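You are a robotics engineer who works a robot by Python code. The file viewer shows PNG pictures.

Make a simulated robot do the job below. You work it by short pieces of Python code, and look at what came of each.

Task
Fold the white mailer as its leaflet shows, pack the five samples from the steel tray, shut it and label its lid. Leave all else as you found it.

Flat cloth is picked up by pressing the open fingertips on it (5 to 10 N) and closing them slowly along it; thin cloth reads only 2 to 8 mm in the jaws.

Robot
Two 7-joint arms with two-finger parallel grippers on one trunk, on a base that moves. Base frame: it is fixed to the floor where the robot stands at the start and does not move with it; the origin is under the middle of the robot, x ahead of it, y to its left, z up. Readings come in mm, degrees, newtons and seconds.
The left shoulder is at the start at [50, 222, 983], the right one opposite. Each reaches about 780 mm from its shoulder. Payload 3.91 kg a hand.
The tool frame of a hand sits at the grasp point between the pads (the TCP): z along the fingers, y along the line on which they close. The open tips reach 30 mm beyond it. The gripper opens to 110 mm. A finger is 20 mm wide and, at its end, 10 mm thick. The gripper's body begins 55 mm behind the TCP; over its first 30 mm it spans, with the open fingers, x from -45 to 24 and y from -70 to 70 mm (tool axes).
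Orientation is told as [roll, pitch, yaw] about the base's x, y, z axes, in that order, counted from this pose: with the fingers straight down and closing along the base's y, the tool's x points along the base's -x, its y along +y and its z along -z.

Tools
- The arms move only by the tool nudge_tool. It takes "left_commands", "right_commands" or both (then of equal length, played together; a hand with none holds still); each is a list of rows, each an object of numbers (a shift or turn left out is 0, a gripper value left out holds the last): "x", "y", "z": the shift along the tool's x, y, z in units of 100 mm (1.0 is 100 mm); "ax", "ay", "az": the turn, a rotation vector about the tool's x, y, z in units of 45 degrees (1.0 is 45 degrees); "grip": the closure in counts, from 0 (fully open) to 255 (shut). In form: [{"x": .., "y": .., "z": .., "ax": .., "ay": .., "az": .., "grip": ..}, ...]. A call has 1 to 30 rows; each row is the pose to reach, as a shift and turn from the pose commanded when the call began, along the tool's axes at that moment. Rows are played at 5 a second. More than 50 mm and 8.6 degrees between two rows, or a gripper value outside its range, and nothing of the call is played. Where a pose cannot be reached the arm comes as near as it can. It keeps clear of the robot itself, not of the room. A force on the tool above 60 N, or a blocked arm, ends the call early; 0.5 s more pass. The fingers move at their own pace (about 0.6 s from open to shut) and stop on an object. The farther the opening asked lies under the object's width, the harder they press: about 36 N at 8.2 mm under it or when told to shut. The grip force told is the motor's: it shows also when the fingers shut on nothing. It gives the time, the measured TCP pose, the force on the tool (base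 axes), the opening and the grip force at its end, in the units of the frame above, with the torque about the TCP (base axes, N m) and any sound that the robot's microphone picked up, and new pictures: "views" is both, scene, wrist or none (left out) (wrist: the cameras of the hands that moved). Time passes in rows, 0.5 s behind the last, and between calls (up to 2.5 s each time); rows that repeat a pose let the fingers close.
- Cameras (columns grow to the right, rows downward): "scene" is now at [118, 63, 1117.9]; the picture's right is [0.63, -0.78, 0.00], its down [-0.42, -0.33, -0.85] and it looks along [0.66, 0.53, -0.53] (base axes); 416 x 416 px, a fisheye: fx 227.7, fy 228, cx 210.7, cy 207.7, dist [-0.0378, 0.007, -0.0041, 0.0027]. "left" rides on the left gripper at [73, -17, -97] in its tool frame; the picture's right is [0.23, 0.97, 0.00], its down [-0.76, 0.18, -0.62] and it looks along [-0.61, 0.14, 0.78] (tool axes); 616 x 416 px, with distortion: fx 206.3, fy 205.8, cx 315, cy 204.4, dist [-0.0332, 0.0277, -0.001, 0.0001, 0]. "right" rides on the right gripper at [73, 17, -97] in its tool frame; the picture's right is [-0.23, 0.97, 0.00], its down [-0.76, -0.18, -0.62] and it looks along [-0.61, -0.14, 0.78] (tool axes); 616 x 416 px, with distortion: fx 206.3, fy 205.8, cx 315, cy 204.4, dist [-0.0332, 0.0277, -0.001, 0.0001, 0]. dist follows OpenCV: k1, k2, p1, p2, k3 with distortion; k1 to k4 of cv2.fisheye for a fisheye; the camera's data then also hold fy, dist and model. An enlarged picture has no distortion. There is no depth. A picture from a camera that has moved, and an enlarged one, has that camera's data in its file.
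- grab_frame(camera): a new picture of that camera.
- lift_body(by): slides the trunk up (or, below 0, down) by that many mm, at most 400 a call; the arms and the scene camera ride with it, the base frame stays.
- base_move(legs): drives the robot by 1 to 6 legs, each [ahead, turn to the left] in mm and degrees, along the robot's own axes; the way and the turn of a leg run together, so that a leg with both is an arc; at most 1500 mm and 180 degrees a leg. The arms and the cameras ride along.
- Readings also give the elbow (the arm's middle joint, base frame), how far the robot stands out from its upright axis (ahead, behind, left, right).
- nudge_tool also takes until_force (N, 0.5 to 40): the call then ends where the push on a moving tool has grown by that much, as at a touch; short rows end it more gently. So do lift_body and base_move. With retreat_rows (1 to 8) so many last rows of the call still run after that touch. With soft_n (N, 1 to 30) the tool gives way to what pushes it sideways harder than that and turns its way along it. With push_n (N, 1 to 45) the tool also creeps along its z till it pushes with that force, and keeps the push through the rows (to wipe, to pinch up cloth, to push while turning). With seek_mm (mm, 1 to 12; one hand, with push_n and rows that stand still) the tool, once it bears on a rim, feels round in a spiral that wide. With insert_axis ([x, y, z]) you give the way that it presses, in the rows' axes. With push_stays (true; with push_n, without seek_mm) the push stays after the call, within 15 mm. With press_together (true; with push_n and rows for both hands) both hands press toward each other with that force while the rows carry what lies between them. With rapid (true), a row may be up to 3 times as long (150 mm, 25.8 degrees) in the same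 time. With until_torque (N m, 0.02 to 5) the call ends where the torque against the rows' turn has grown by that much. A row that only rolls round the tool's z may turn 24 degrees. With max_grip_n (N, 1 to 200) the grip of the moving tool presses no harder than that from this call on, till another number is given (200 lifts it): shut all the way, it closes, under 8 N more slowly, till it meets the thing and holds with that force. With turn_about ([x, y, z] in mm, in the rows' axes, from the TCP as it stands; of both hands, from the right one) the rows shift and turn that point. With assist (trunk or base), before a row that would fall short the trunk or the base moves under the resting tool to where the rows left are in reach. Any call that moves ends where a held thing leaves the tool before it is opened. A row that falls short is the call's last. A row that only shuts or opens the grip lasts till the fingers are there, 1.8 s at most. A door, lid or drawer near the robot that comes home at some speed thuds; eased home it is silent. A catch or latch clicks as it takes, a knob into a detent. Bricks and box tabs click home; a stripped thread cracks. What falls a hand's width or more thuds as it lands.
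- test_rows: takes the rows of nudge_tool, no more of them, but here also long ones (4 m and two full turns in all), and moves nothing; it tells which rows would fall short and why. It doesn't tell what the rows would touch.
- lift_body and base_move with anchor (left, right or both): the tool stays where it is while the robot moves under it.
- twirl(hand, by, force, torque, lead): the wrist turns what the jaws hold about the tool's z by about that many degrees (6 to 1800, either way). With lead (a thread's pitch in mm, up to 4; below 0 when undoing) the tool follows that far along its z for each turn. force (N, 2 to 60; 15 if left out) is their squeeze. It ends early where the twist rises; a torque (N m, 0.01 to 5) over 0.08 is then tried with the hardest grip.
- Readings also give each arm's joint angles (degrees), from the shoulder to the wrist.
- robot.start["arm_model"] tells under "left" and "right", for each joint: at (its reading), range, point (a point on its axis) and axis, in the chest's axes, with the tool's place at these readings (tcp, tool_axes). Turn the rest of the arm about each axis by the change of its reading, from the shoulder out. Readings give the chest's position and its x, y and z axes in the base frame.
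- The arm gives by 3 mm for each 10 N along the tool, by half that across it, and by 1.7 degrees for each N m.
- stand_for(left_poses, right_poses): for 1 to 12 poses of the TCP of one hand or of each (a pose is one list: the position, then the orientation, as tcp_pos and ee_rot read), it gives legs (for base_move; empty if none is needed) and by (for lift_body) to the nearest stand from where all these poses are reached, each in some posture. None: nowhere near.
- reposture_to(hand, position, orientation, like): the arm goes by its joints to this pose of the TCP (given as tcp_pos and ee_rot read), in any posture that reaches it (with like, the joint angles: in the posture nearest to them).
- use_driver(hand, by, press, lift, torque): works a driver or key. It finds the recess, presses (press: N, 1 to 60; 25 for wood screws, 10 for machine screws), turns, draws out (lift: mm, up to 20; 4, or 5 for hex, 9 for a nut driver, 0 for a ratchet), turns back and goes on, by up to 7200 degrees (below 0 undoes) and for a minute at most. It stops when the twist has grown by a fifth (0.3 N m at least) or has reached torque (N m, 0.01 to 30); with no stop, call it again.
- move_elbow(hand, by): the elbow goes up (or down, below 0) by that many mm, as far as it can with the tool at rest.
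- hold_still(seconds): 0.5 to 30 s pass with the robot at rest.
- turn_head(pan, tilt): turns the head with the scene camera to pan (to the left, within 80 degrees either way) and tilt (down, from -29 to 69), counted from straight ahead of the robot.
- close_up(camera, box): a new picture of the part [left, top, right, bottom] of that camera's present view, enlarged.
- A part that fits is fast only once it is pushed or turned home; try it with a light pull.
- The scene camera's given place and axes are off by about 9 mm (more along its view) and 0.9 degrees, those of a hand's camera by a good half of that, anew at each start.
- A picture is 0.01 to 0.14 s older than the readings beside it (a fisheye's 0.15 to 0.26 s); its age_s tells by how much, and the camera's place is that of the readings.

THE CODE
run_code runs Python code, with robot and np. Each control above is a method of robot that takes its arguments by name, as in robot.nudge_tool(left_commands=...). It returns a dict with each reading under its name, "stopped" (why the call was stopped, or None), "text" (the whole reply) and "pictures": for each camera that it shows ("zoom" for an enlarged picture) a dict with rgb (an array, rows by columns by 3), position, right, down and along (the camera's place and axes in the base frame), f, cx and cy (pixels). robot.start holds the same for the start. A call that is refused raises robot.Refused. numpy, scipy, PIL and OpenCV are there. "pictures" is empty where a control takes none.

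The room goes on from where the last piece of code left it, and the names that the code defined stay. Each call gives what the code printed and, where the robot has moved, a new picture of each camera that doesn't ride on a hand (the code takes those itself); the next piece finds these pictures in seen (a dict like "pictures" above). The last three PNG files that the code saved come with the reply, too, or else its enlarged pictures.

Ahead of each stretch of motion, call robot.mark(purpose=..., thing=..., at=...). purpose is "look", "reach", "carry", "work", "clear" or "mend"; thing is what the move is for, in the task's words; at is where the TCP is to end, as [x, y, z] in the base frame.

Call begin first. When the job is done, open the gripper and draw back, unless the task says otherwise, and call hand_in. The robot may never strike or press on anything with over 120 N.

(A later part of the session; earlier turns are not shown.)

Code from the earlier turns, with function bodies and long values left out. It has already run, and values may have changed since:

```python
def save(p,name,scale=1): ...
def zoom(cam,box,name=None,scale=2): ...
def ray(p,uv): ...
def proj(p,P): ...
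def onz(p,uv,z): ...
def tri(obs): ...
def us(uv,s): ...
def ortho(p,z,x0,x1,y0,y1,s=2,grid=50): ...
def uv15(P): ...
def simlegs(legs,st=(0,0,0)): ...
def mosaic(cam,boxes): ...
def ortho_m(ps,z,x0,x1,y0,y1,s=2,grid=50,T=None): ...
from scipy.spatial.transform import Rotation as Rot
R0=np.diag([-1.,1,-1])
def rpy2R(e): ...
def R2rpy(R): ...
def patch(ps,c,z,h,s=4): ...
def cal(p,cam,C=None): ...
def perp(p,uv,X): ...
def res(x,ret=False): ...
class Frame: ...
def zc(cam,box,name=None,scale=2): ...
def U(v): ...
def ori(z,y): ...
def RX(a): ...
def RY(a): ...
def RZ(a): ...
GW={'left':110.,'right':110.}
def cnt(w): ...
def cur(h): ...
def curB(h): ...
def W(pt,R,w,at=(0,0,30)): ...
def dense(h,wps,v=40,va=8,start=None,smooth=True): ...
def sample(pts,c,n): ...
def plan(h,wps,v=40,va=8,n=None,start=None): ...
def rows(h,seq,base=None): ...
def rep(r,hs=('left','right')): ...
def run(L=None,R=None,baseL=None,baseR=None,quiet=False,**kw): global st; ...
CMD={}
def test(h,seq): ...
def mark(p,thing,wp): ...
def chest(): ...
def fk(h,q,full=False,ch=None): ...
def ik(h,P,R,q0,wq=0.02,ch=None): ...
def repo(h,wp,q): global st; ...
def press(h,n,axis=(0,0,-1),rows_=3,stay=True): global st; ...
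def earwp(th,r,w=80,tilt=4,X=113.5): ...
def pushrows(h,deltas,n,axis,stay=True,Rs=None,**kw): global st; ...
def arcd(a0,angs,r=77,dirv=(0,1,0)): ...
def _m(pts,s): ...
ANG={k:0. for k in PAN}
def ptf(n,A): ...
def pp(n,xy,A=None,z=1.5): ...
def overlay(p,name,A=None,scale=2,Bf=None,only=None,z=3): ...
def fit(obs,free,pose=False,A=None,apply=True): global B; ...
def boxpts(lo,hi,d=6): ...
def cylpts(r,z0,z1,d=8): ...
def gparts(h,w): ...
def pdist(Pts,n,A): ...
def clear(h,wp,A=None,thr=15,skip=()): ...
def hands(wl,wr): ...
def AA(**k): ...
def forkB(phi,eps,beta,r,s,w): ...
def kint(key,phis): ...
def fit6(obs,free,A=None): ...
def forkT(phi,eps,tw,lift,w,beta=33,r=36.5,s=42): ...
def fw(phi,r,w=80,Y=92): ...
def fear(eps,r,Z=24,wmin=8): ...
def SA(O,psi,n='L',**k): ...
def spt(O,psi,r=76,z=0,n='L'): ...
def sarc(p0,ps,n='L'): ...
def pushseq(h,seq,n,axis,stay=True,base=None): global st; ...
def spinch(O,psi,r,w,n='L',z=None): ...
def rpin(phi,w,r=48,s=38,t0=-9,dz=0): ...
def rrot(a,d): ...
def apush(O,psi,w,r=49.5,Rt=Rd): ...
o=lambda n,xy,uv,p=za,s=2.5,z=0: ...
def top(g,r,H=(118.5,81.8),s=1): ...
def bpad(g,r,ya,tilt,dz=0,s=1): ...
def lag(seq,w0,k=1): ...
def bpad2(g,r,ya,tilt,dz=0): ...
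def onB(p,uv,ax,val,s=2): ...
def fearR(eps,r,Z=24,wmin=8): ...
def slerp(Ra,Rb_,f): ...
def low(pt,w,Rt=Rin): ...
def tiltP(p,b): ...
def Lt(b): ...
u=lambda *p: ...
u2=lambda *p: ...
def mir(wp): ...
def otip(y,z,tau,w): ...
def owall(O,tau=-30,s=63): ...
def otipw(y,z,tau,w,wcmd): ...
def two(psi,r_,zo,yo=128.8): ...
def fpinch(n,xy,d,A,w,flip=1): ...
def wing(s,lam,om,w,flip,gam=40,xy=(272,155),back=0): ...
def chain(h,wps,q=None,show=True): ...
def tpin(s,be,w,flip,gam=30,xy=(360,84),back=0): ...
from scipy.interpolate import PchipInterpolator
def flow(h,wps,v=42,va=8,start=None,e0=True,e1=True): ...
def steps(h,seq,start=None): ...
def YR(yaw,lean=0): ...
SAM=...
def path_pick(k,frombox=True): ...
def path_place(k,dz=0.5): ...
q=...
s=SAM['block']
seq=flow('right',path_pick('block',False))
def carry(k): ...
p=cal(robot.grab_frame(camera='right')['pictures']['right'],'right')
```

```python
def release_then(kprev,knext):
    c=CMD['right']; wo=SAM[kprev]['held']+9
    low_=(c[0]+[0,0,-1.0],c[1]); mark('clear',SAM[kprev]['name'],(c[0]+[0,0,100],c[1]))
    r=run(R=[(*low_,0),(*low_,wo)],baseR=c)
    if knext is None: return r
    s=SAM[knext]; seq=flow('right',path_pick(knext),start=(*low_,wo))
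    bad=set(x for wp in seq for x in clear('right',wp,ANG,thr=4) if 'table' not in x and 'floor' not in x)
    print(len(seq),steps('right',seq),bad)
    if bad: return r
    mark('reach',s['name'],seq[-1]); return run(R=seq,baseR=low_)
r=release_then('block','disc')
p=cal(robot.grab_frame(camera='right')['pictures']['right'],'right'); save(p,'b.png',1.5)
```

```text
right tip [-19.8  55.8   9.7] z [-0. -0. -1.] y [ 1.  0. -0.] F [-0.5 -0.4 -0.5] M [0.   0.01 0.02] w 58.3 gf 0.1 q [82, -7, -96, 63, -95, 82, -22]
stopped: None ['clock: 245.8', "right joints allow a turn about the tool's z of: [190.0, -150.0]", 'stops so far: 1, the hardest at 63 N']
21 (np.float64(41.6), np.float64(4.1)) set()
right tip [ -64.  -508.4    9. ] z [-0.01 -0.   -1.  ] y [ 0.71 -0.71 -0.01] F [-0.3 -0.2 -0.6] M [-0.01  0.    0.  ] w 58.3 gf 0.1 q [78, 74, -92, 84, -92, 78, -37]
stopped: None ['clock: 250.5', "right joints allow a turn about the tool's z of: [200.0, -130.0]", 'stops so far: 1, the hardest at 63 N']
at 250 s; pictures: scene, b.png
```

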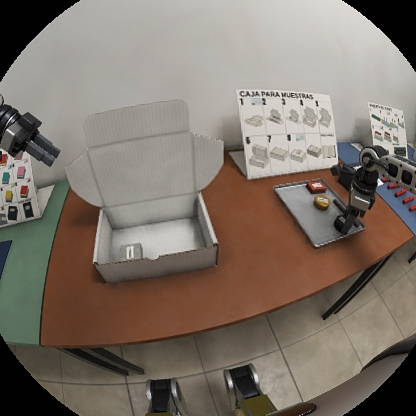

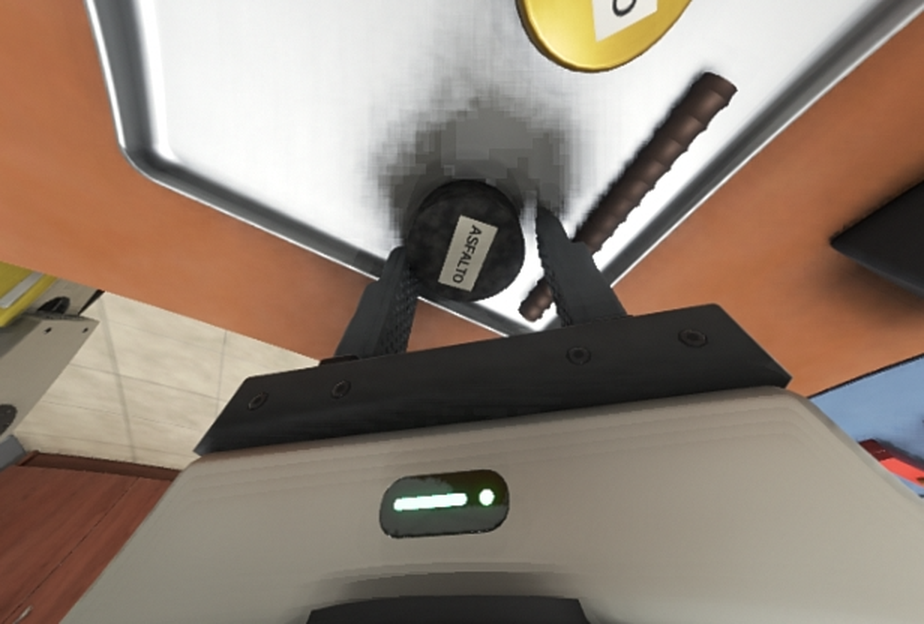

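```python
print('rod ends',onB(p,(717,84),2,10,1.5).round(1),onB(p,(531,312),2,10,1.5).round(1))
print('tin edge',onB(p,(590,71),2,21,1.5).round(1),onB(p,(520,15),2,21,1.5).round(1),onB(p,(680,20),2,21,1.5).round(1))
print('rim',onB(p,(700,200),2,14,1.5).round(1),onB(p,(900,25),2,14,1.5).round(1))
def path_place(k,dz=-0.5):
    s=SAM[k]; x,y,z=s['p']; a,b=s['q']; Rp,Rq=s['Rp'],s['Rq']
    return [W([x,y+1,z+22],Rp,0),W([x*0.8,y+45,88],slerp(Rp,Rq,.15),0),W([min(a,5),-200,122],slerp(Rp,Rq,.85),0),W([a-0.3*max(a,0),b-22,112],Rq,0),W([a-0.06*max(a,0),b,60],Rq,0),W([a,b,z+dz],Rq,0)]
def release_then(kprev,knext):
    c=CMD['right']; wo=SAM[kprev]['held']+9; mark('clear',SAM[kprev]['name'],(c[0]+[0,0,100],c[1]))
    r=run(R=[(*c,wo)],baseR=c)
    if knext is None: return r
    s=SAM[knext]; seq=flow('right',path_pick(knext),start=(*c,wo))
    bad=set(x for wp in seq for x in clear('right',wp,ANG,thr=4) if 'table' not in x and 'floor' not in x)
    print(len(seq),steps('right',seq),bad)
    if bad: return r
    mark('reach',s['name'],seq[-1]); return run(R=seq,baseR=c)
r=carry('disc')
if 'held' in SAM['disc'] and not r['stopped'] and abs(r['right_gripper_width']-SAM['disc']['held'])<2:
    r=release_then('disc','tin')
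p=cal(robot.grab_frame(camera='right')['pictures']['right'],'right'); save(p,'b.png',1.5)
```

```text
rod ends [  35.4 -545.6   10. ] [ -82.6 -556.8   10. ]
tin edge [  13.2 -501.9   21. ] [  11.5 -474.8   21. ] [  35.  -515.7   21. ]
rim [   7.7 -575.8   14. ] [  66.3 -575.2   14. ]
right tip [ -64.4 -508.1   10.4] z [-0. -0. -1.] y [ 0.71 -0.71 -0.  ] F [-0.9 -0.7 -0.1] M [0.02 0.03 0.01] w 50.5 gf 35.9 q [78, 74, -92, 84, -92, 78, -36]
stopped: None ['clock: 251.7', "right joints allow a turn about the tool's z of: [200.0, -130.0]", 'stops so far: 1, the hardest at 63 N']
right tip [-21.  -54.4  10. ] z [-0.  0. -1.] y [ 0.87 -0.5  -0.  ] F [-1.5  0.4  0.2] M [0.01 0.06 0.02] w 50.5 gf 36.0 q [82, 14, -96, 83, -96, 81, 8]
stopped: None ['clock: 255.8', "right joints allow a turn about the tool's z of: [180.0, -180.0]", 'stops so far: 1, the hardest at 63 N']
right tip [-21.1 -54.8   9.2] z [-0.01  0.   -1.  ] y [ 0.87 -0.5  -0.01] F [-0.9 -0.5 -0.1] M [-0.01  0.   -0.03] w 59.3 gf 0.1 q [82, 14, -96, 83, -96, 81, 7]
stopped: None ['clock: 256.3', "right joints allow a turn about the tool's z of: [180.0, -180.0]", 'stops so far: 1, the hardest at 63 N']
18 (np.float64(39.2), np.float64(3.9)) set()
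right tip [  34.  -489.8    8.1] z [ 0.03 -0.21 -0.98] y [ 0.98  0.17 -0.  ] F [-0.3  0.9 -0.5] M [-0.04 -0.02  0.02] w 63.5 gf 0.0 q [81, 54, -95, 67, -103, 78, -86]
stopped: None ['clock: 260.4', "right joints allow a turn about the tool's z of: [260.0, -80.0]", 'stops so far: 1, the hardest at 63 N']
at 260 s; pictures: scene, b.png
```

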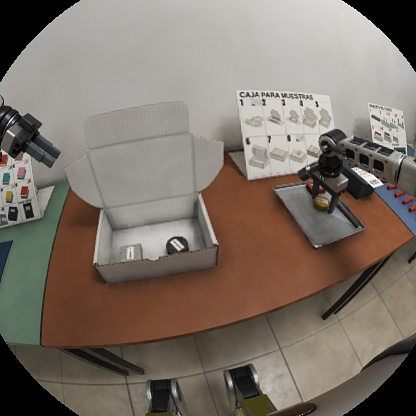

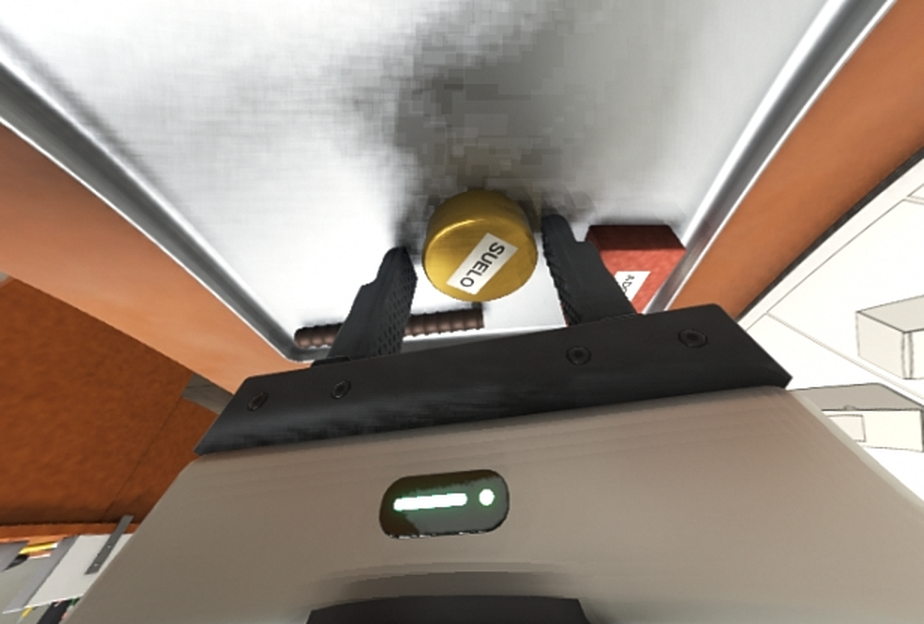

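```python
print('brick',onB(p,(591,226),2,2,1.5).round(1),onB(p,(667,223),2,2,1.5).round(1),onB(p,(683,247),2,22,1.5).round(1))
SAM['rod']['p']=(-24,-551.5,6.5)
r=carry('tin')
if 'held' in SAM['tin'] and not r['stopped'] and abs(r['right_gripper_width']-SAM['tin']['held'])<2:
    r=release_then('tin','brick')
p=cal(robot.grab_frame(camera='right')['pictures']['right'],'right'); save(p,'b.png',1.5)
```

```text
brick [  90.6 -487.1    2. ] [ 128.7 -488.1    2. ] [ 126.5 -486.6   22. ]
right tip [  34.1 -489.6    8.3] z [ 0.03 -0.21 -0.98] y [ 0.98  0.17 -0.  ] F [ 0.9  0.5 -0.4] M [-0.01 -0.04  0.01] w 50.1 gf 35.7 q [81, 54, -95, 67, -103, 78, -86]
stopped: None ['clock: 261.3', "right joints allow a turn about the tool's z of: [260.0, -80.0]", 'stops so far: 1, the hardest at 63 N']
right tip [ 44.7 -56.    7.2] z [ 0.21  0.   -0.98] y [0. 1. 0.] F [ 0.3 -1.1  4. ] M [-0.14 -0.02 -0.01] w 50.1 gf 36.0 q [82, 12, -97, 77, -107, 75, -114]
stopped: None ['clock: 265.4', "right joints allow a turn about the tool's z of: [310.0, -60.0]", 'stops so far: 1, the hardest at 63 N']
right tip [ 44.7 -56.    7.1] z [ 0.21  0.   -0.98] y [0. 1. 0.] F [ 0.1 -0.2 -0.2] M [-0.02 -0.    0.01] w 59.1 gf 0.0 q [82, 12, -97, 77, -106, 75, -114]
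stopped: None ['clock: 266.4', "right joints allow a turn about the tool's z of: [310.0, -60.0]", 'stops so far: 1, the hardest at 63 N']
20 (np.float64(41.2), np.float64(6.9)) set()
right tip [ 103.6 -516.7   11.2] z [-0.02 -0.34 -0.94] y [ 1.   -0.04 -0.  ] F [-0.8 -0.2 -0.9] M [-0.03  0.02  0.  ] w 49.6 gf 0.1 q [80, 27, -94, 20, -106, 78, -93]
stopped: None ['clock: 271.1', "right joints allow a turn about the tool's z of: [260.0, -80.0]", 'stops so far: 1, the hardest at 63 N']
at 271 s; pictures: scene, b.png
```

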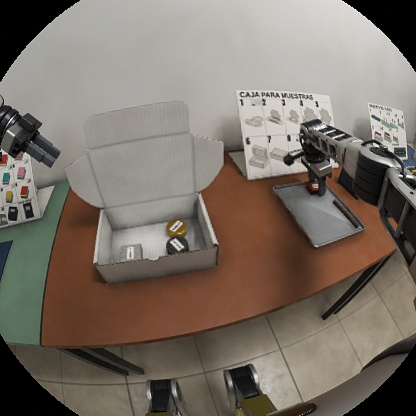

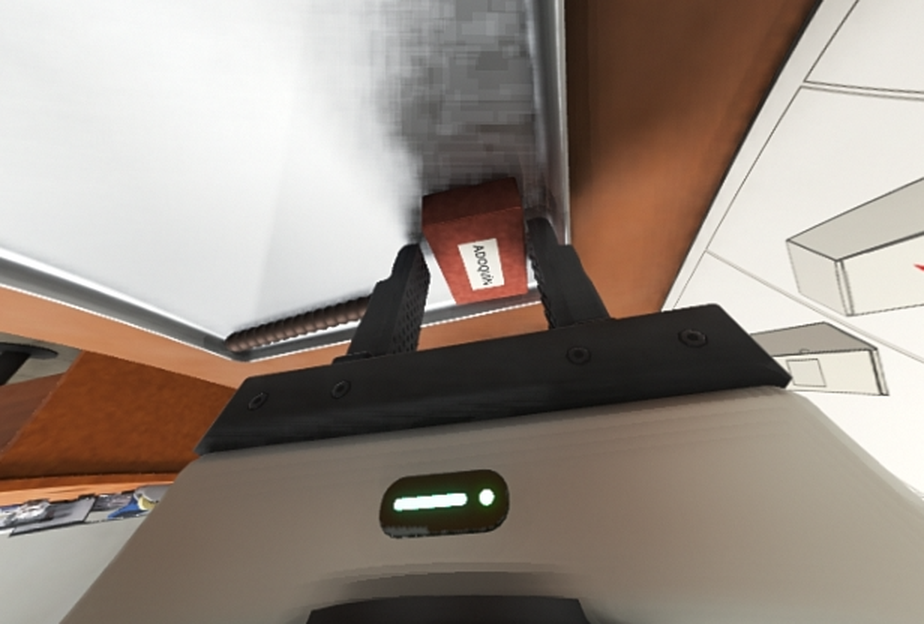

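```python
_pp=path_place
def path_place(k): return _pp(k,0.3)
s=SAM['brick']; seq=flow('right',path_place('brick'),start=(*CMD['right'],0))
bad=sorted(set(x for wp in seq for x in clear('right',(wp[0],wp[1],49),ANG,thr=10) if 'table' not in x and 'floor' not in x)); print(bad)
if not any(int(x.split()[-1])<4 for x in bad): r=carry('brick')
p=cal(robot.grab_frame(camera='right')['pictures']['right'],'right'); save(p,'b.png',1.5)
```

```text
['body/brL 4', 'body/inL 4', 'body/outL 9']
right tip [ 103.7 -516.8   11.3] z [-0.02 -0.34 -0.94] y [ 1.   -0.04 -0.  ] F [0.8 0.8 0.7] M [-0.05  0.01  0.02] w 39.1 gf 35.5 q [80, 27, -94, 20, -106, 78, -93]
stopped: None ['clock: 271.8', "right joints allow a turn about the tool's z of: [260.0, -80.0]", 'stops so far: 1, the hardest at 63 N']
right tip [44.6 46.4 11.2] z [ 0.34 -0.   -0.94] y [ 0.  1. -0.] F [ 0.3 -0.3 -1.2] M [0.02 0.   0.04] w 39.1 gf 36.5 q [82, -5, -100, 67, -113, 73, -104]
stopped: None ['clock: 276.8', "right joints allow a turn about the tool's z of: [300.0, -70.0]", 'stops so far: 1, the hardest at 63 N']
at 277 s; pictures: scene, b.png
```

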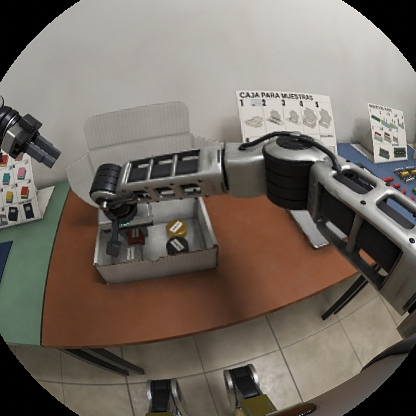

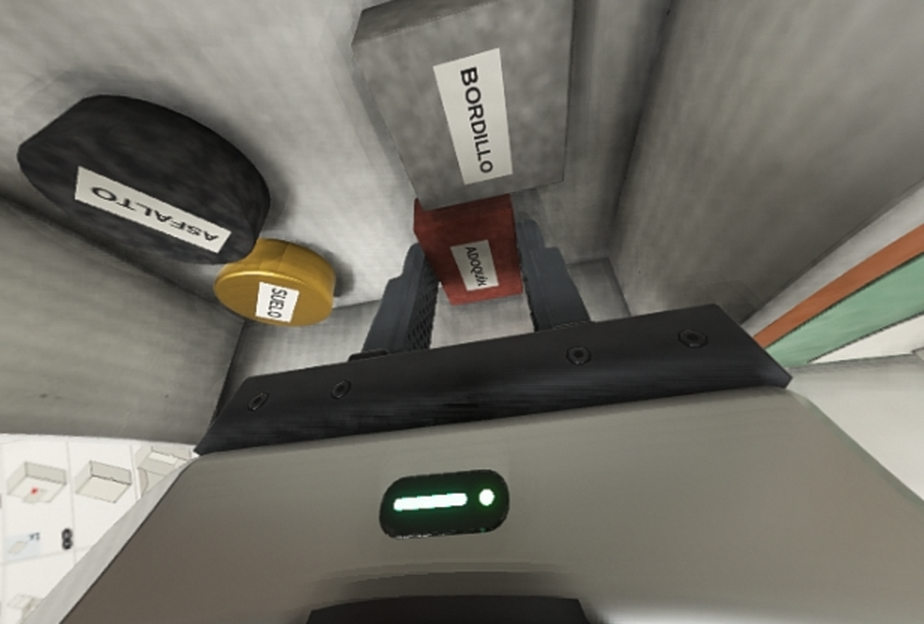

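```python
c=CMD['right']; c=(c[0]+[0,0,-1],c[1]); mark('clear',SAM['brick']['name'],(c[0]+[0,0,100],c[1]))
r=run(R=[(*c,0),(*c,48)],baseR=CMD['right'])
s=SAM['rod']; s['p']=(-24,-551.2,6.5); x,y,z=s['p']; Rp=s['Rp']
def RL_(yaw,lean): return RY(-lean)@RZ(yaw)@R0
wps=[W([38,46,55],c[1],48),W([10,15,115],RL_(-12,16),40),W([-10,-170,130],RL_(-65,14),30),W([-20,-400,115],RL_(-135,16),21),W([x,y+12,62],RL_(-172,18),21),W([x,y,26],Rp,21),W([x,y,z],Rp,21)]
seq=flow('right',wps,start=(*c,48))
bad=sorted(set(x for wp in seq for x in clear('right',wp,ANG,thr=8) if 'table' not in x and 'floor' not in x)); print(len(seq),steps('right',seq),bad)
test('right',seq)
mark('reach',s['name'],seq[-1]); r=run(R=seq,baseR=c)
p=cal(robot.grab_frame(camera='right')['pictures']['right'],'right'); save(p,'b.png',1.5)
```

```text
right tip [43.6 46.9 10.1] z [ 0.33  0.   -0.94] y [-0.01  1.    0.  ] F [ 0.2 -0.  -0.3] M [-0.03  0.03 -0.01] w 48.1 gf 0.0 q [82, -5, -100, 67, -113, 72, -105]
stopped: None ['clock: 277.9', "right joints allow a turn about the tool's z of: [300.0, -70.0]", 'stops so far: 1, the hardest at 63 N']
29 (np.float64(43.4), np.float64(7.0)) []
right every row is in reach
right tip [ -24.  -551.9    6.8] z [ 0.31  0.03 -0.95] y [ 0.09 -1.    0.  ] F [0.  0.4 0.1] M [-0.    0.02  0.  ] w 21.4 gf 0.1 q [66, 78, -81, 80, -90, 58, -6]
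stopped: None ['clock: 284.0', "right joints allow a turn about the tool's z of: [170.0, -160.0]", 'stops so far: 1, the hardest at 63 N']
at 284 s; pictures: scene, b.png
```

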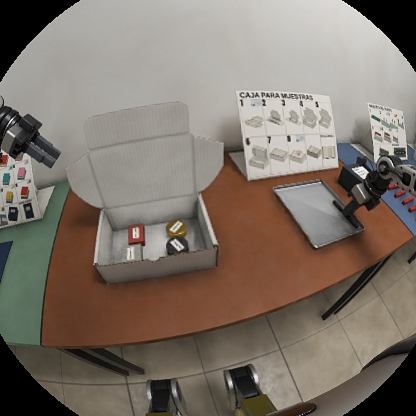

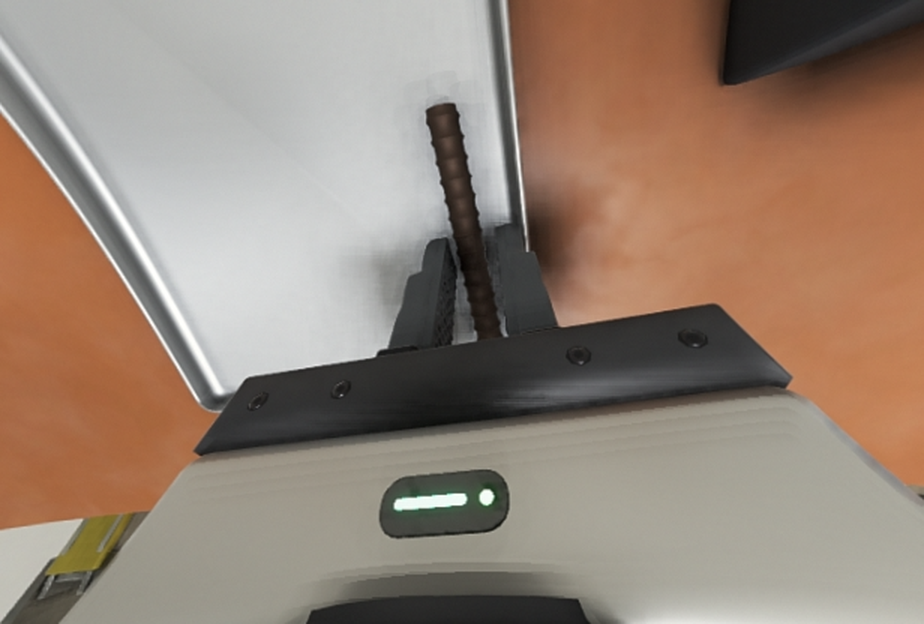

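```python
s=SAM['rod']; s['p']=(-24,-551.5,5); s['q']=(12,-2); s['ew']=13
c=CMD['right']; e=W(s['p'],s['Rp'],21)
seq=flow('right',path_place('rod'),start=(e[0],e[1],0))
bad=sorted(set(x for wp in seq for x in clear('right',(wp[0],wp[1],22),ANG,thr=10) if 'table' not in x and 'floor' not in x)); print(bad)
r=run(R=[e],baseR=c)
r=carry('rod')
p=cal(robot.grab_frame(camera='right')['pictures']['right'],'right'); save(p,'b.png',1.5)
```

```text
[]
right tip [ -24.1 -551.9    6.8] z [ 0.31  0.03 -0.95] y [ 0.09 -1.    0.  ] F [-1.1  0.1  3.9] M [0.04 0.03 0.02] w 21.4 gf 0.7 q [66, 78, -81, 80, -90, 57, -6]
stopped: None ['clock: 284.4', "right joints allow a turn about the tool's z of: [170.0, -160.0]", 'stops so far: 1, the hardest at 63 N']
right tip [ -24.1 -552.1    6.9] z [ 0.31  0.02 -0.95] y [ 0.09 -1.    0.  ] F [-0.1  0.2  4.3] M [ 0.    0.01 -0.01] w 13.0 gf 36.4 q [66, 78, -81, 80, -90, 57, -6]
stopped: None ['clock: 285.0', "right joints allow a turn about the tool's z of: [170.0, -160.0]", 'stops so far: 1, the hardest at 63 N']
right tip [10.5 -0.5  7. ] z [ 0.31  0.   -0.95] y [ 0.01 -1.   -0.  ] F [-0.6 -0.9  1.7] M [-0.04 -0.01 -0.05] w 13.0 gf 36.4 q [77, 7, -93, 84, -120, 80, 78]
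stopped: None ['clock: 289.6', "right joints allow a turn about the tool's z of: [120.0, -250.0]", 'stops so far: 1, the hardest at 63 N']
at 290 s; pictures: scene, b.png
```

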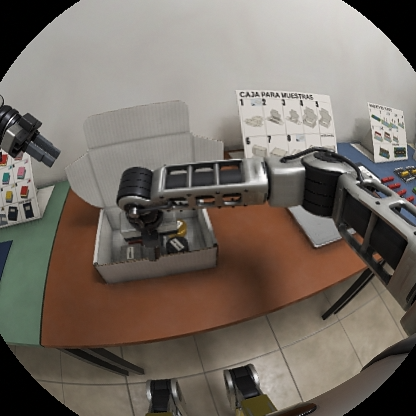

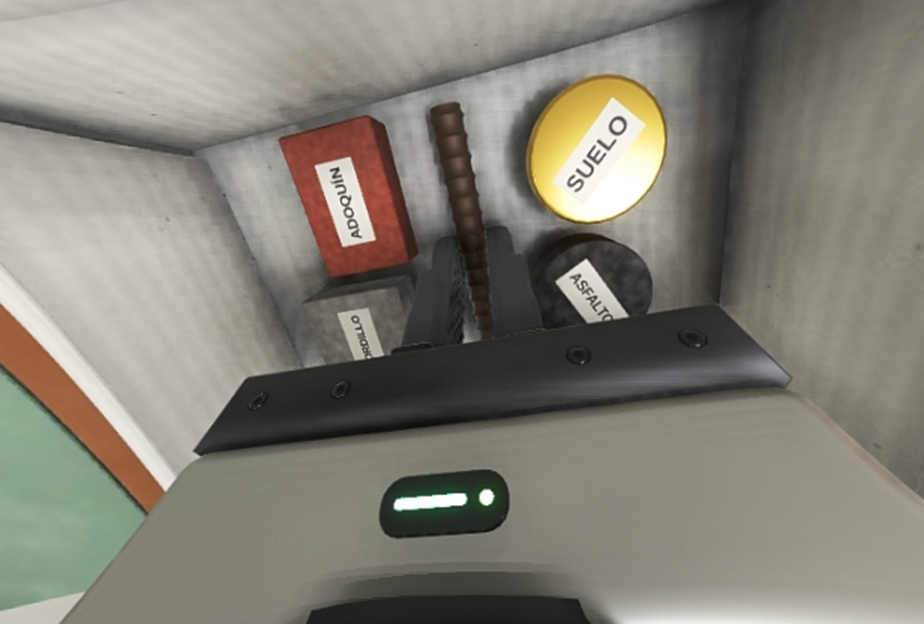

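```python
def wing(s,lam,om,w,flip=-1,gam=40,xy=(272,155),back=0,A0=None):
    g=np.radians(gam); d=np.array([-np.cos(g),-s*np.sin(g)]); n='wL' if s>0 else 'wR'
    A=AA(lid=lam,wL=om,wR=om); return fpinch(n,np.array([xy[0],s*xy[1]])-back*d,d,A,w,flip)
for b_ in (0,30,60,95): print('tuck',b_,clear('right',tpin(-1,b_,3,-1),AA(tuck=b_),thr=25,skip=('tuck',)))
for gam,xy in [(40,(272,155)),(35,(272,158)),(45,(270,160))]:
    print(gam,xy)
    for lam,om in [(0,0),(0,45),(0,70),(0,93),(20,93),(40,93),(50,93)]:
        A_=AA(lid=lam,wL=om,wR=om,tuck=50)
        print('  ',lam,om,'L',clear('left',wing(1,lam,om,3,gam=gam,xy=xy),A_,thr=16,skip=('wL',)),'R',clear('right',wing(-1,lam,om,3,gam=gam,xy=xy),A_,thr=16,skip=('wR',)))
```

```text
tuck 0 []
tuck 30 []
tuck 60 []
tuck 95 []
40 (272, 155)
   0 0 L [] R []
   0 45 L [] R []
   0 70 L [] R []
   0 93 L [] R []
   20 93 L [] R []
   40 93 L [] R []
   50 93 L [] R []
35 (272, 158)
   0 0 L [] R []
   0 45 L [] R []
   0 70 L [] R []
   0 93 L ['body/tuck 14'] R ['body/tuck 14']
   20 93 L ['body/tuck 14'] R ['body/tuck 14']
   40 93 L ['body/tuck 14'] R ['body/tuck 14']
   50 93 L ['body/tuck 14'] R ['body/tuck 14']
45 (270, 160)
   0 0 L [] R []
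   0 45 L [] R []
   0 70 L [] R []
   0 93 L [] R []
   20 93 L [] R []
   40 93 L [] R []
   50 93 L ['cam/table 6'] R []
at 290 s; pictures: none, as the robot has not moved
```

```python
c=CMD['right']; mark('clear',SAM['rod']['name'],(c[0]+[0,0,100],c[1]))
c2=(c[0]+[0,0,1.5],c[1])
pre=tpin(-1,0,30,-1,back=48)
wps=[W([8,-2,50],c[1],21),W([-5,-25,118],c[1],24),W([-5,-110,210],slerp(c[1],pre[1],.45),30),W([45,-150,290],slerp(c[1],pre[1],.88),30),W(pre[0]+pre[1][:,2]*30+[-6,-12,6],pre[1],30),pre]
seq=flow('right',wps,start=(*c2,21))
bad=sorted(set(x for wp in seq for x in clear('right',wp,ANG,thr=12) if 'table' not in x and 'floor' not in x)); print(len(seq),steps('right',seq),bad)
test('right',seq)
if not any(int(x.split()[-1])<5 for x in bad):
    r=run(R=[(*c2,21)],baseR=c); mark('reach','tuck flap of the lid',pre); r=run(R=seq,baseR=c2)
    p=cal(robot.grab_frame(camera='right')['pictures']['right'],'right'); overlay(p,'b.png',ANG,1.5)
    pl=cal(robot.grab_frame(camera='left')['pictures']['left'],'left'); overlay(pl,'c.png',ANG,1.5)
    s1=zc('scene',[60,100,260,300],'a.png',2.5)
```

```text
19 (np.float64(39.6), np.float64(6.9)) []
right every row is in reach
right tip [10.3 -2.2  6.7] z [ 0.3   0.   -0.95] y [ 0.01 -1.   -0.  ] F [0.3 0.7 0.2] M [ 0.04 -0.01 -0.01] w 21.0 gf 0.0 q [77, 7, -93, 84, -120, 80, 78]
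stopped: None ['clock: 290.4', "right joints allow a turn about the tool's z of: [120.0, -250.0]", 'stops so far: 1, the hardest at 63 N']
right tip [ 102.3 -125.5  302.7] z [-0.04  0.87 -0.5 ] y [ 1.    0.   -0.08] F [-1.1 -0.2 -0.2] M [ 0.01 -0.05  0.  ] w 30.0 gf 0.1 q [87, 23, -54, 44, -59, 92, -62]
stopped: None ['clock: 294.9', "right joints allow a turn about the tool's z of: [240.0, -110.0]", 'stops so far: 1, the hardest at 63 N']
at 295 s; pictures: scene, b.png, c.png, a.png
```

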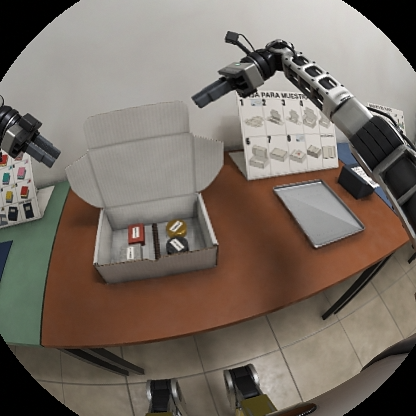

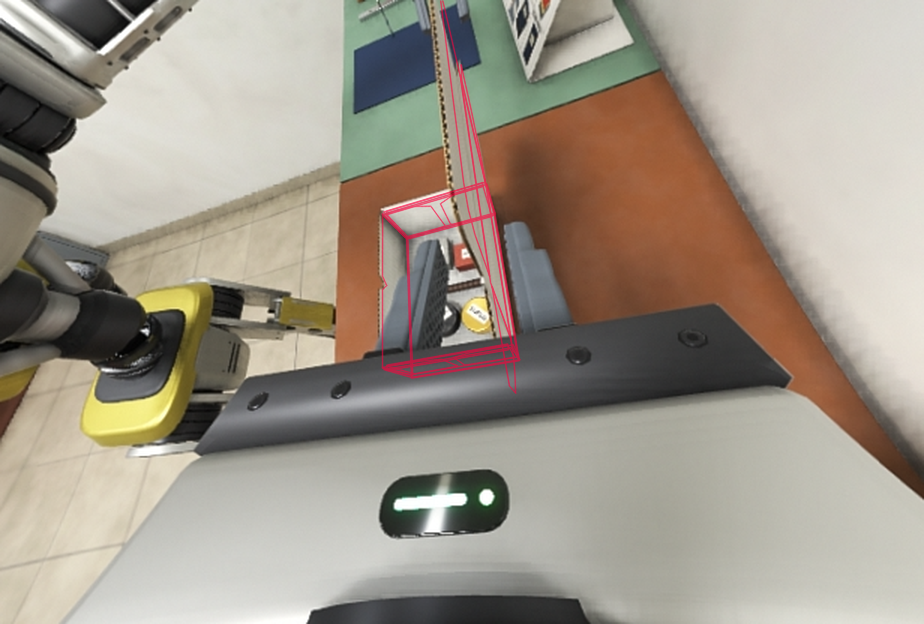

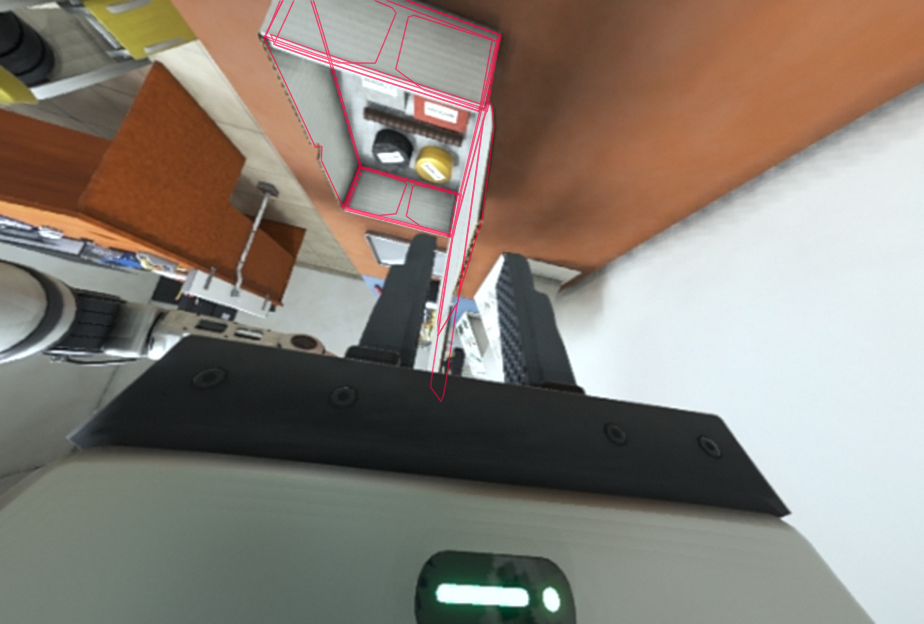

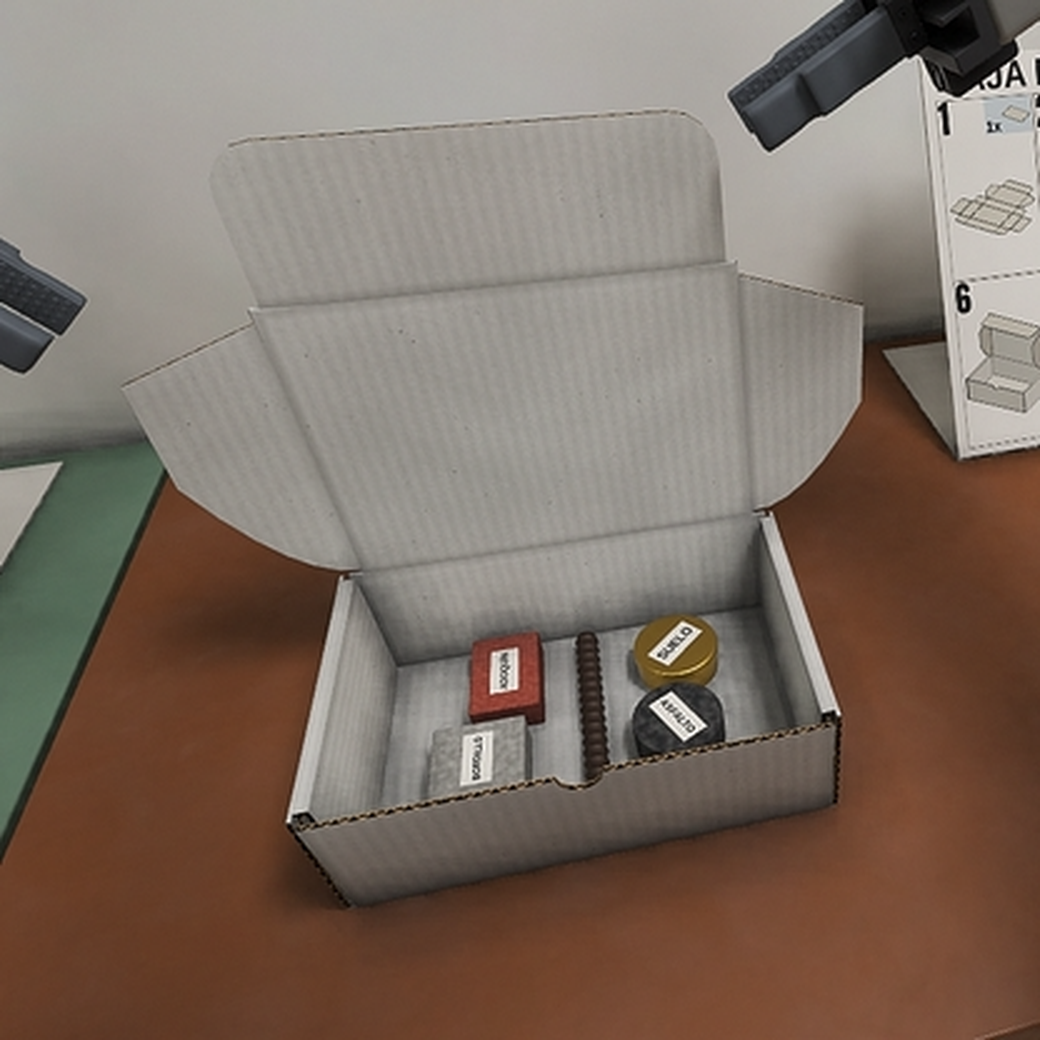

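```python
ANG['lid']=-0.3
g0=tpin(-1,0,30,-1)
seq=flow('right',[tpin(-1,0,30,-1,back=25),g0],v=16,start=(*CMD['right'],30))
mark('reach','tuck flap of the lid',g0); r=run(R=seq,baseR=CMD['right'])
r=run(R=[(g0[0],g0[1],0)],baseR=CMD['right'])
seq=[tpin(-1,b_,0,-1) for b_ in (3,9,16,23,30,37,44,51,58,65,72,79,86,92,95)]
mark('work','fold the tuck flap inward',seq[-1]); r=run(R=seq,baseR=CMD['right'])
s1=zc('scene',[60,100,260,300],'a.png',2.5); overlay(s1,'a.png',AA(tuck=95),2.5)
```

```text
right tip [ 98.  -81.1 278.8] z [-0.03  0.87 -0.5 ] y [ 1.    0.   -0.06] F [0.1 0.6 0.3] M [ 0.01  0.01 -0.03] w 30.0 gf 0.1 q [83, 22, -55, 52, -61, 85, -59]
stopped: None ['clock: 296.6', "right joints allow a turn about the tool's z of: [240.0, -110.0]", 'stops so far: 1, the hardest at 63 N']
right tip [ 98.2 -81.1 278.8] z [-0.03  0.87 -0.5 ] y [ 1.    0.   -0.06] F [0.2 1.  0. ] M [ 0.01  0.02 -0.02] w 1.9 gf 36.0 q [83, 22, -55, 52, -61, 85, -59]
stopped: None ['clock: 297.1', "right joints allow a turn about the tool's z of: [240.0, -110.0]", 'stops so far: 1, the hardest at 63 N']
right tip [ 49.9 -84.  238.1] z [0.49 0.87 0.02] y [-0.03 -0.    1.  ] F [-1.5  0.9  4.3] M [-0.06  0.01  0.39] w 1.9 gf 35.5 q [39, 40, -37, 105, -74, 28, -137]
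stopped: None ['clock: 300.5', "right joints allow a turn about the tool's z of: [360.0, -30.0]", 'stops so far: 1, the hardest at 63 N']
at 300 s; pictures: scene, a.png
```

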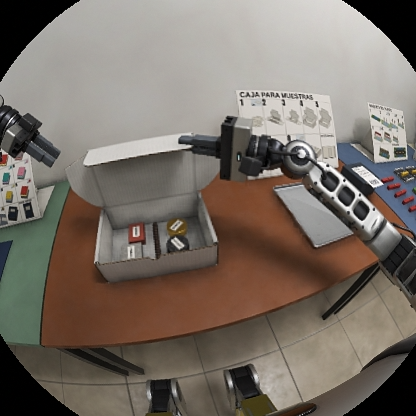

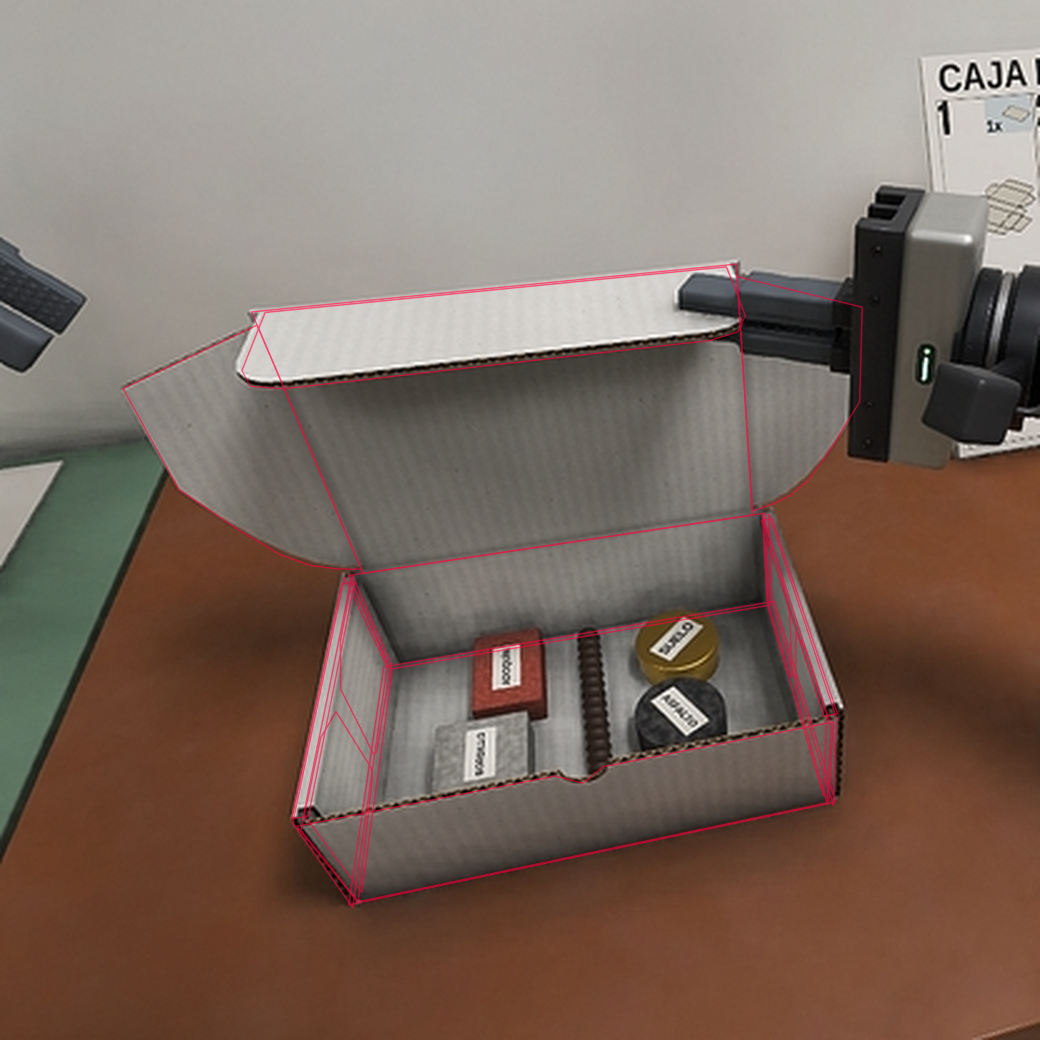

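```python
pre=wing(-1,0,0,30,gam=39,back=56)
a45=tpin(-1,45,32,-1,back=50)
wps=[tpin(-1,80,14,-1),tpin(-1,62,26,-1,back=10),a45,W([82,-185,268],slerp(a45[1],pre[1],.75),30),pre]
seq=flow('right',wps,v=30,start=(*CMD['right'],4))
bad=sorted(set(x for wp in seq[5:] for x in clear('right',wp,AA(tuck=50),thr=10))); print(len(seq),steps('right',seq),bad)
mark('reach','right wing of the lid',pre); r=run(R=seq,baseR=CMD['right'])
p=cal(robot.grab_frame(camera='right')['pictures']['right'],'right'); save(p,'b.png',2)
pl=cal(robot.grab_frame(camera='left')['pictures']['left'],'left'); save(pl,'c.png',2)
s1=zc('scene',[60,100,260,300],'a.png',2.5)
```

```text
16 (np.float64(21.9), np.float64(6.8)) ['f+/tuck 6']
right tip [  92.3 -189.5  233.9] z [-0.04  0.63 -0.78] y [ 1.   -0.   -0.06] F [-0.4 -0.9  0. ] M [ 0.03  0.   -0.02] w 30.8 gf 0.1 q [88, 28, -63, 49, -71, 98, -65]
stopped: None ['clock: 304.1', "right joints allow a turn about the tool's z of: [240.0, -100.0]", 'stops so far: 1, the hardest at 63 N']
at 304 s; pictures: scene, b.png, c.png, a.png
```

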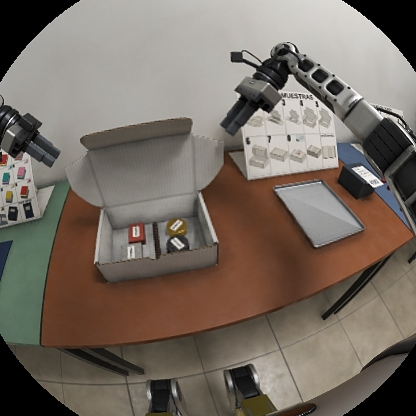

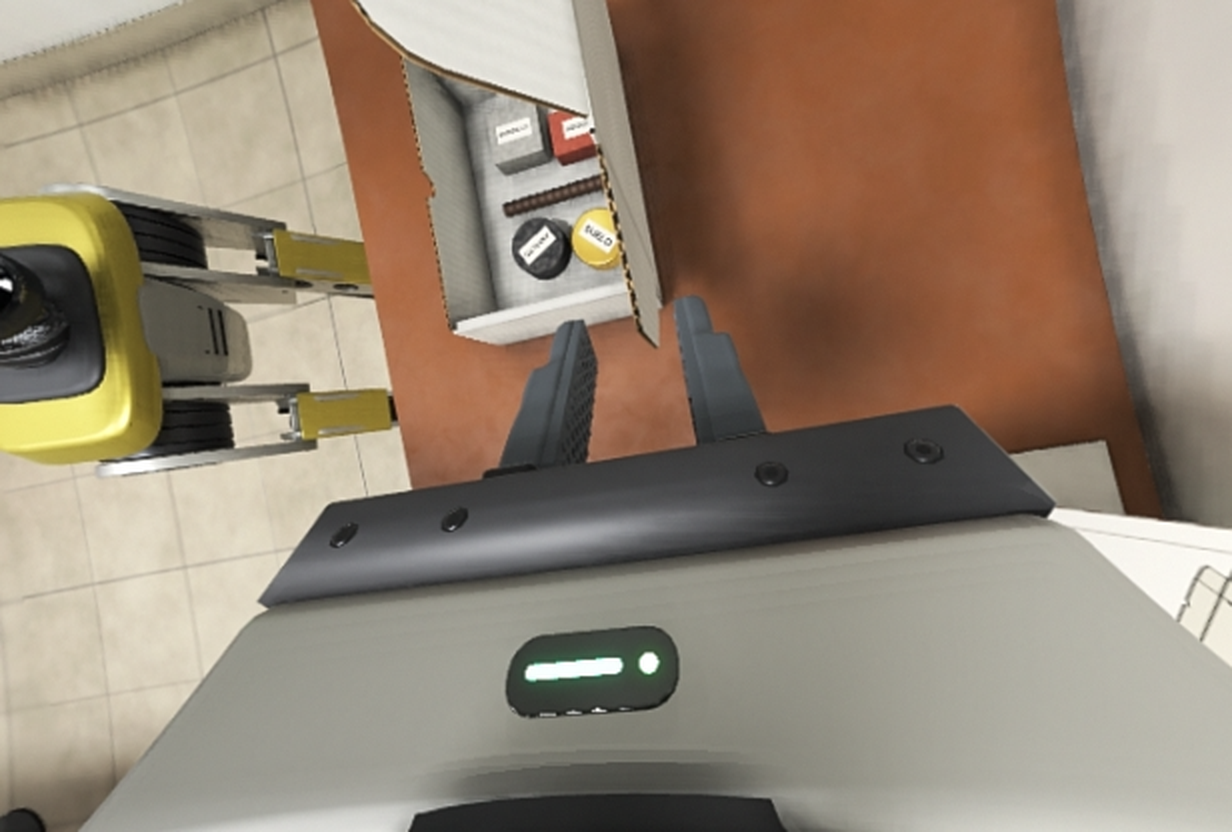

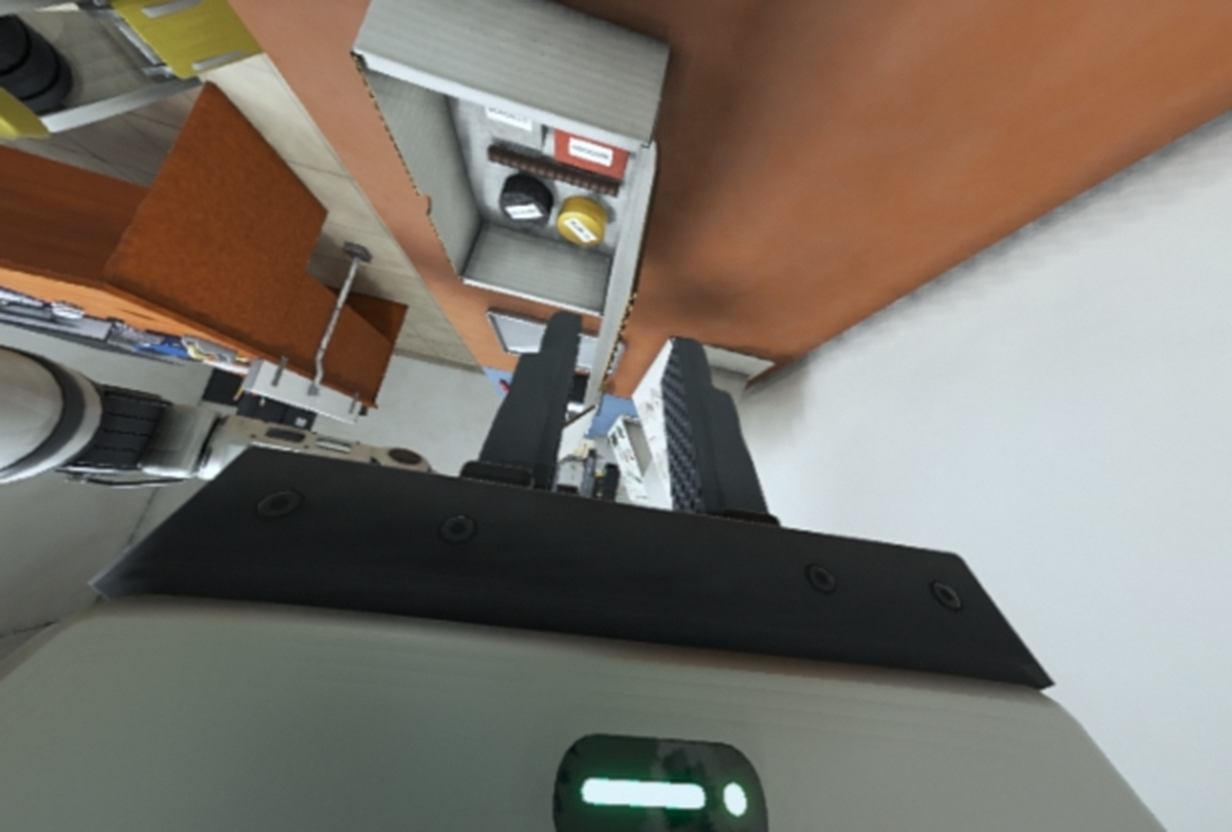

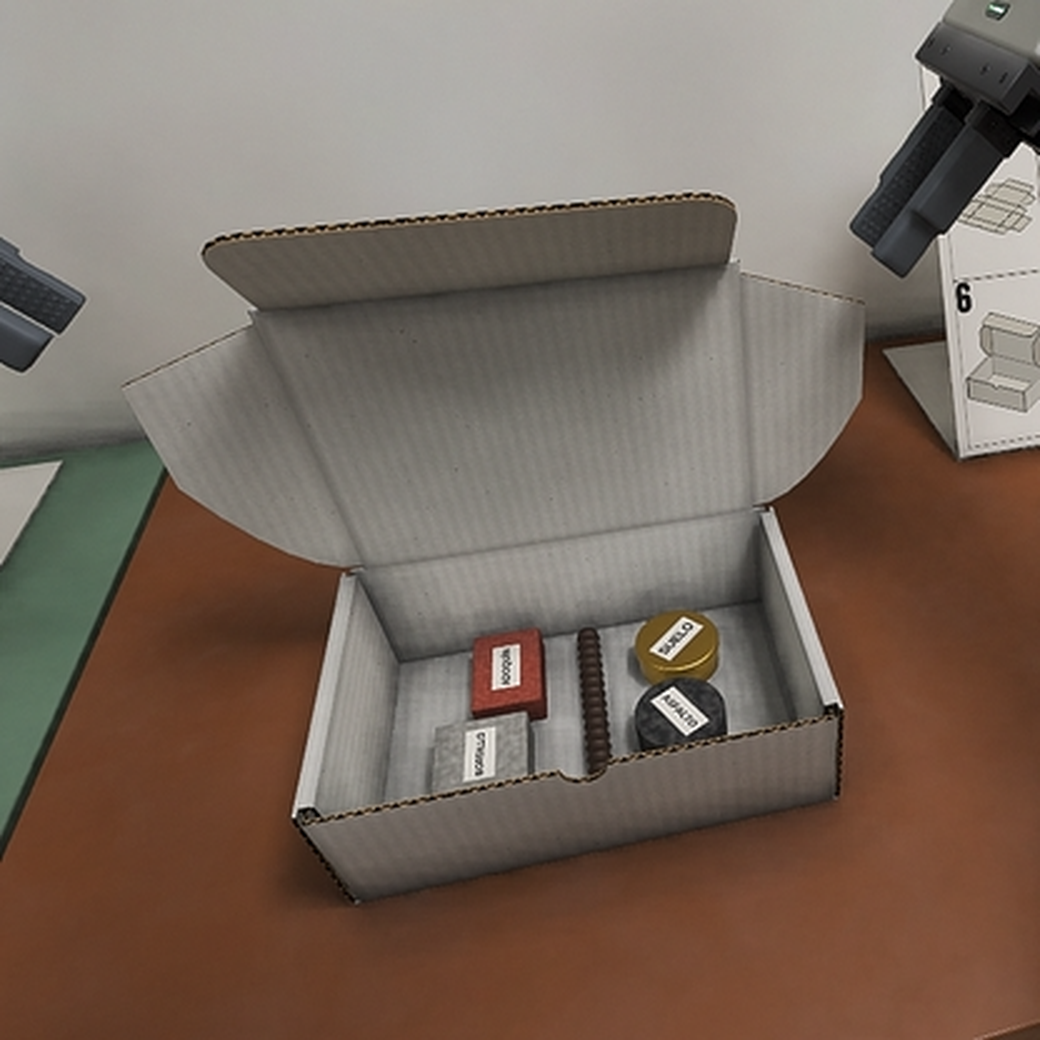

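```python
ANG['tuck']=50
fit([(s1,'front',(-159,-123),1.5,u(838,713)),(s1,'front',(-159,123),1.5,u(302,823)),(s1,'front',(-82.5,123),0,u(358,901)),(s1,'front',(-82.5,-123),0,u(833,799)),
 (s1,'lid',(317.5,115),3,u(247,312)),(s1,'lid',(317.5,-115),3,u(738,259)),(s1,'wL',(287,183),3,u(122,387)),(s1,'wR',(287,-183),3,u(864,303)),(s1,'wR',(229,-183),3,u(861,398)),(s1,'tuck',(389,90),1.5,u(228,233)),(s1,'tuck',(389,-90),1.5,u(698,193)),
 (p,'wR',(287,-183),1.5,u2(641,330)),(p,'wR',(311,-115),1.5,u2(598,146)),(p,'wR',(229,-183),1.5,u2(657,346)),(p,'front',(-159,-123),1.5,u2(451,328)),(p,'front',(-159,123),1.5,u2(403,53)),
 (pl,'front',(-159,123),1.5,u2(357,57)),(pl,'front',(-159,-123),1.5,u2(462,278)),(pl,'outL',(82.5,126.5),0,u2(669,44)),(s1,'back',(159,-115),3,u(754,509)),(s1,'back',(159,115),3,u(361,571))],['front','back','lid','tuck'],pose=True)
overlay(pl,'c.png',ANG,2); overlay(p,'b.png',ANG,2)
L0=ANG['lid']
def W2(s,lam,om,w,back=0): return wing(s,lam,om,w,gam=39,back=back)
for h,s in (('left',1),('right',-1)):
    seq=[W2(s,L0,om,0) for om in (0,15,30,45,60,75,93)]+[W2(s,l,93,0) for l in (10,20,30,35,40,45,50)]
    test(h,seq)
```

```text
{'front': 86.4, 'back': 87.8, 'lid': 1.4, 'tuck': 42.0} pose [629.39 540.62] 15.07 res [2.1 1.1 1.8 0.4 2.1 3.2 3.  2.3 1.2 3.  1.4 1.5 1.8 1.9 3.7 6.4 1.5 2.5
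 1.1 1.7 1.7]
left every row is in reach
right right hand would fall short: row 14 (row 14: joint 3, 5 at its end (1 is at the shoulder); short by 10.0 mm and 4.0 degrees; another posture of the arm reaches the last pose; with assist the robot looks for a place from which the rows are in reach)
at 304 s; pictures: scene, c.png, b.png
```

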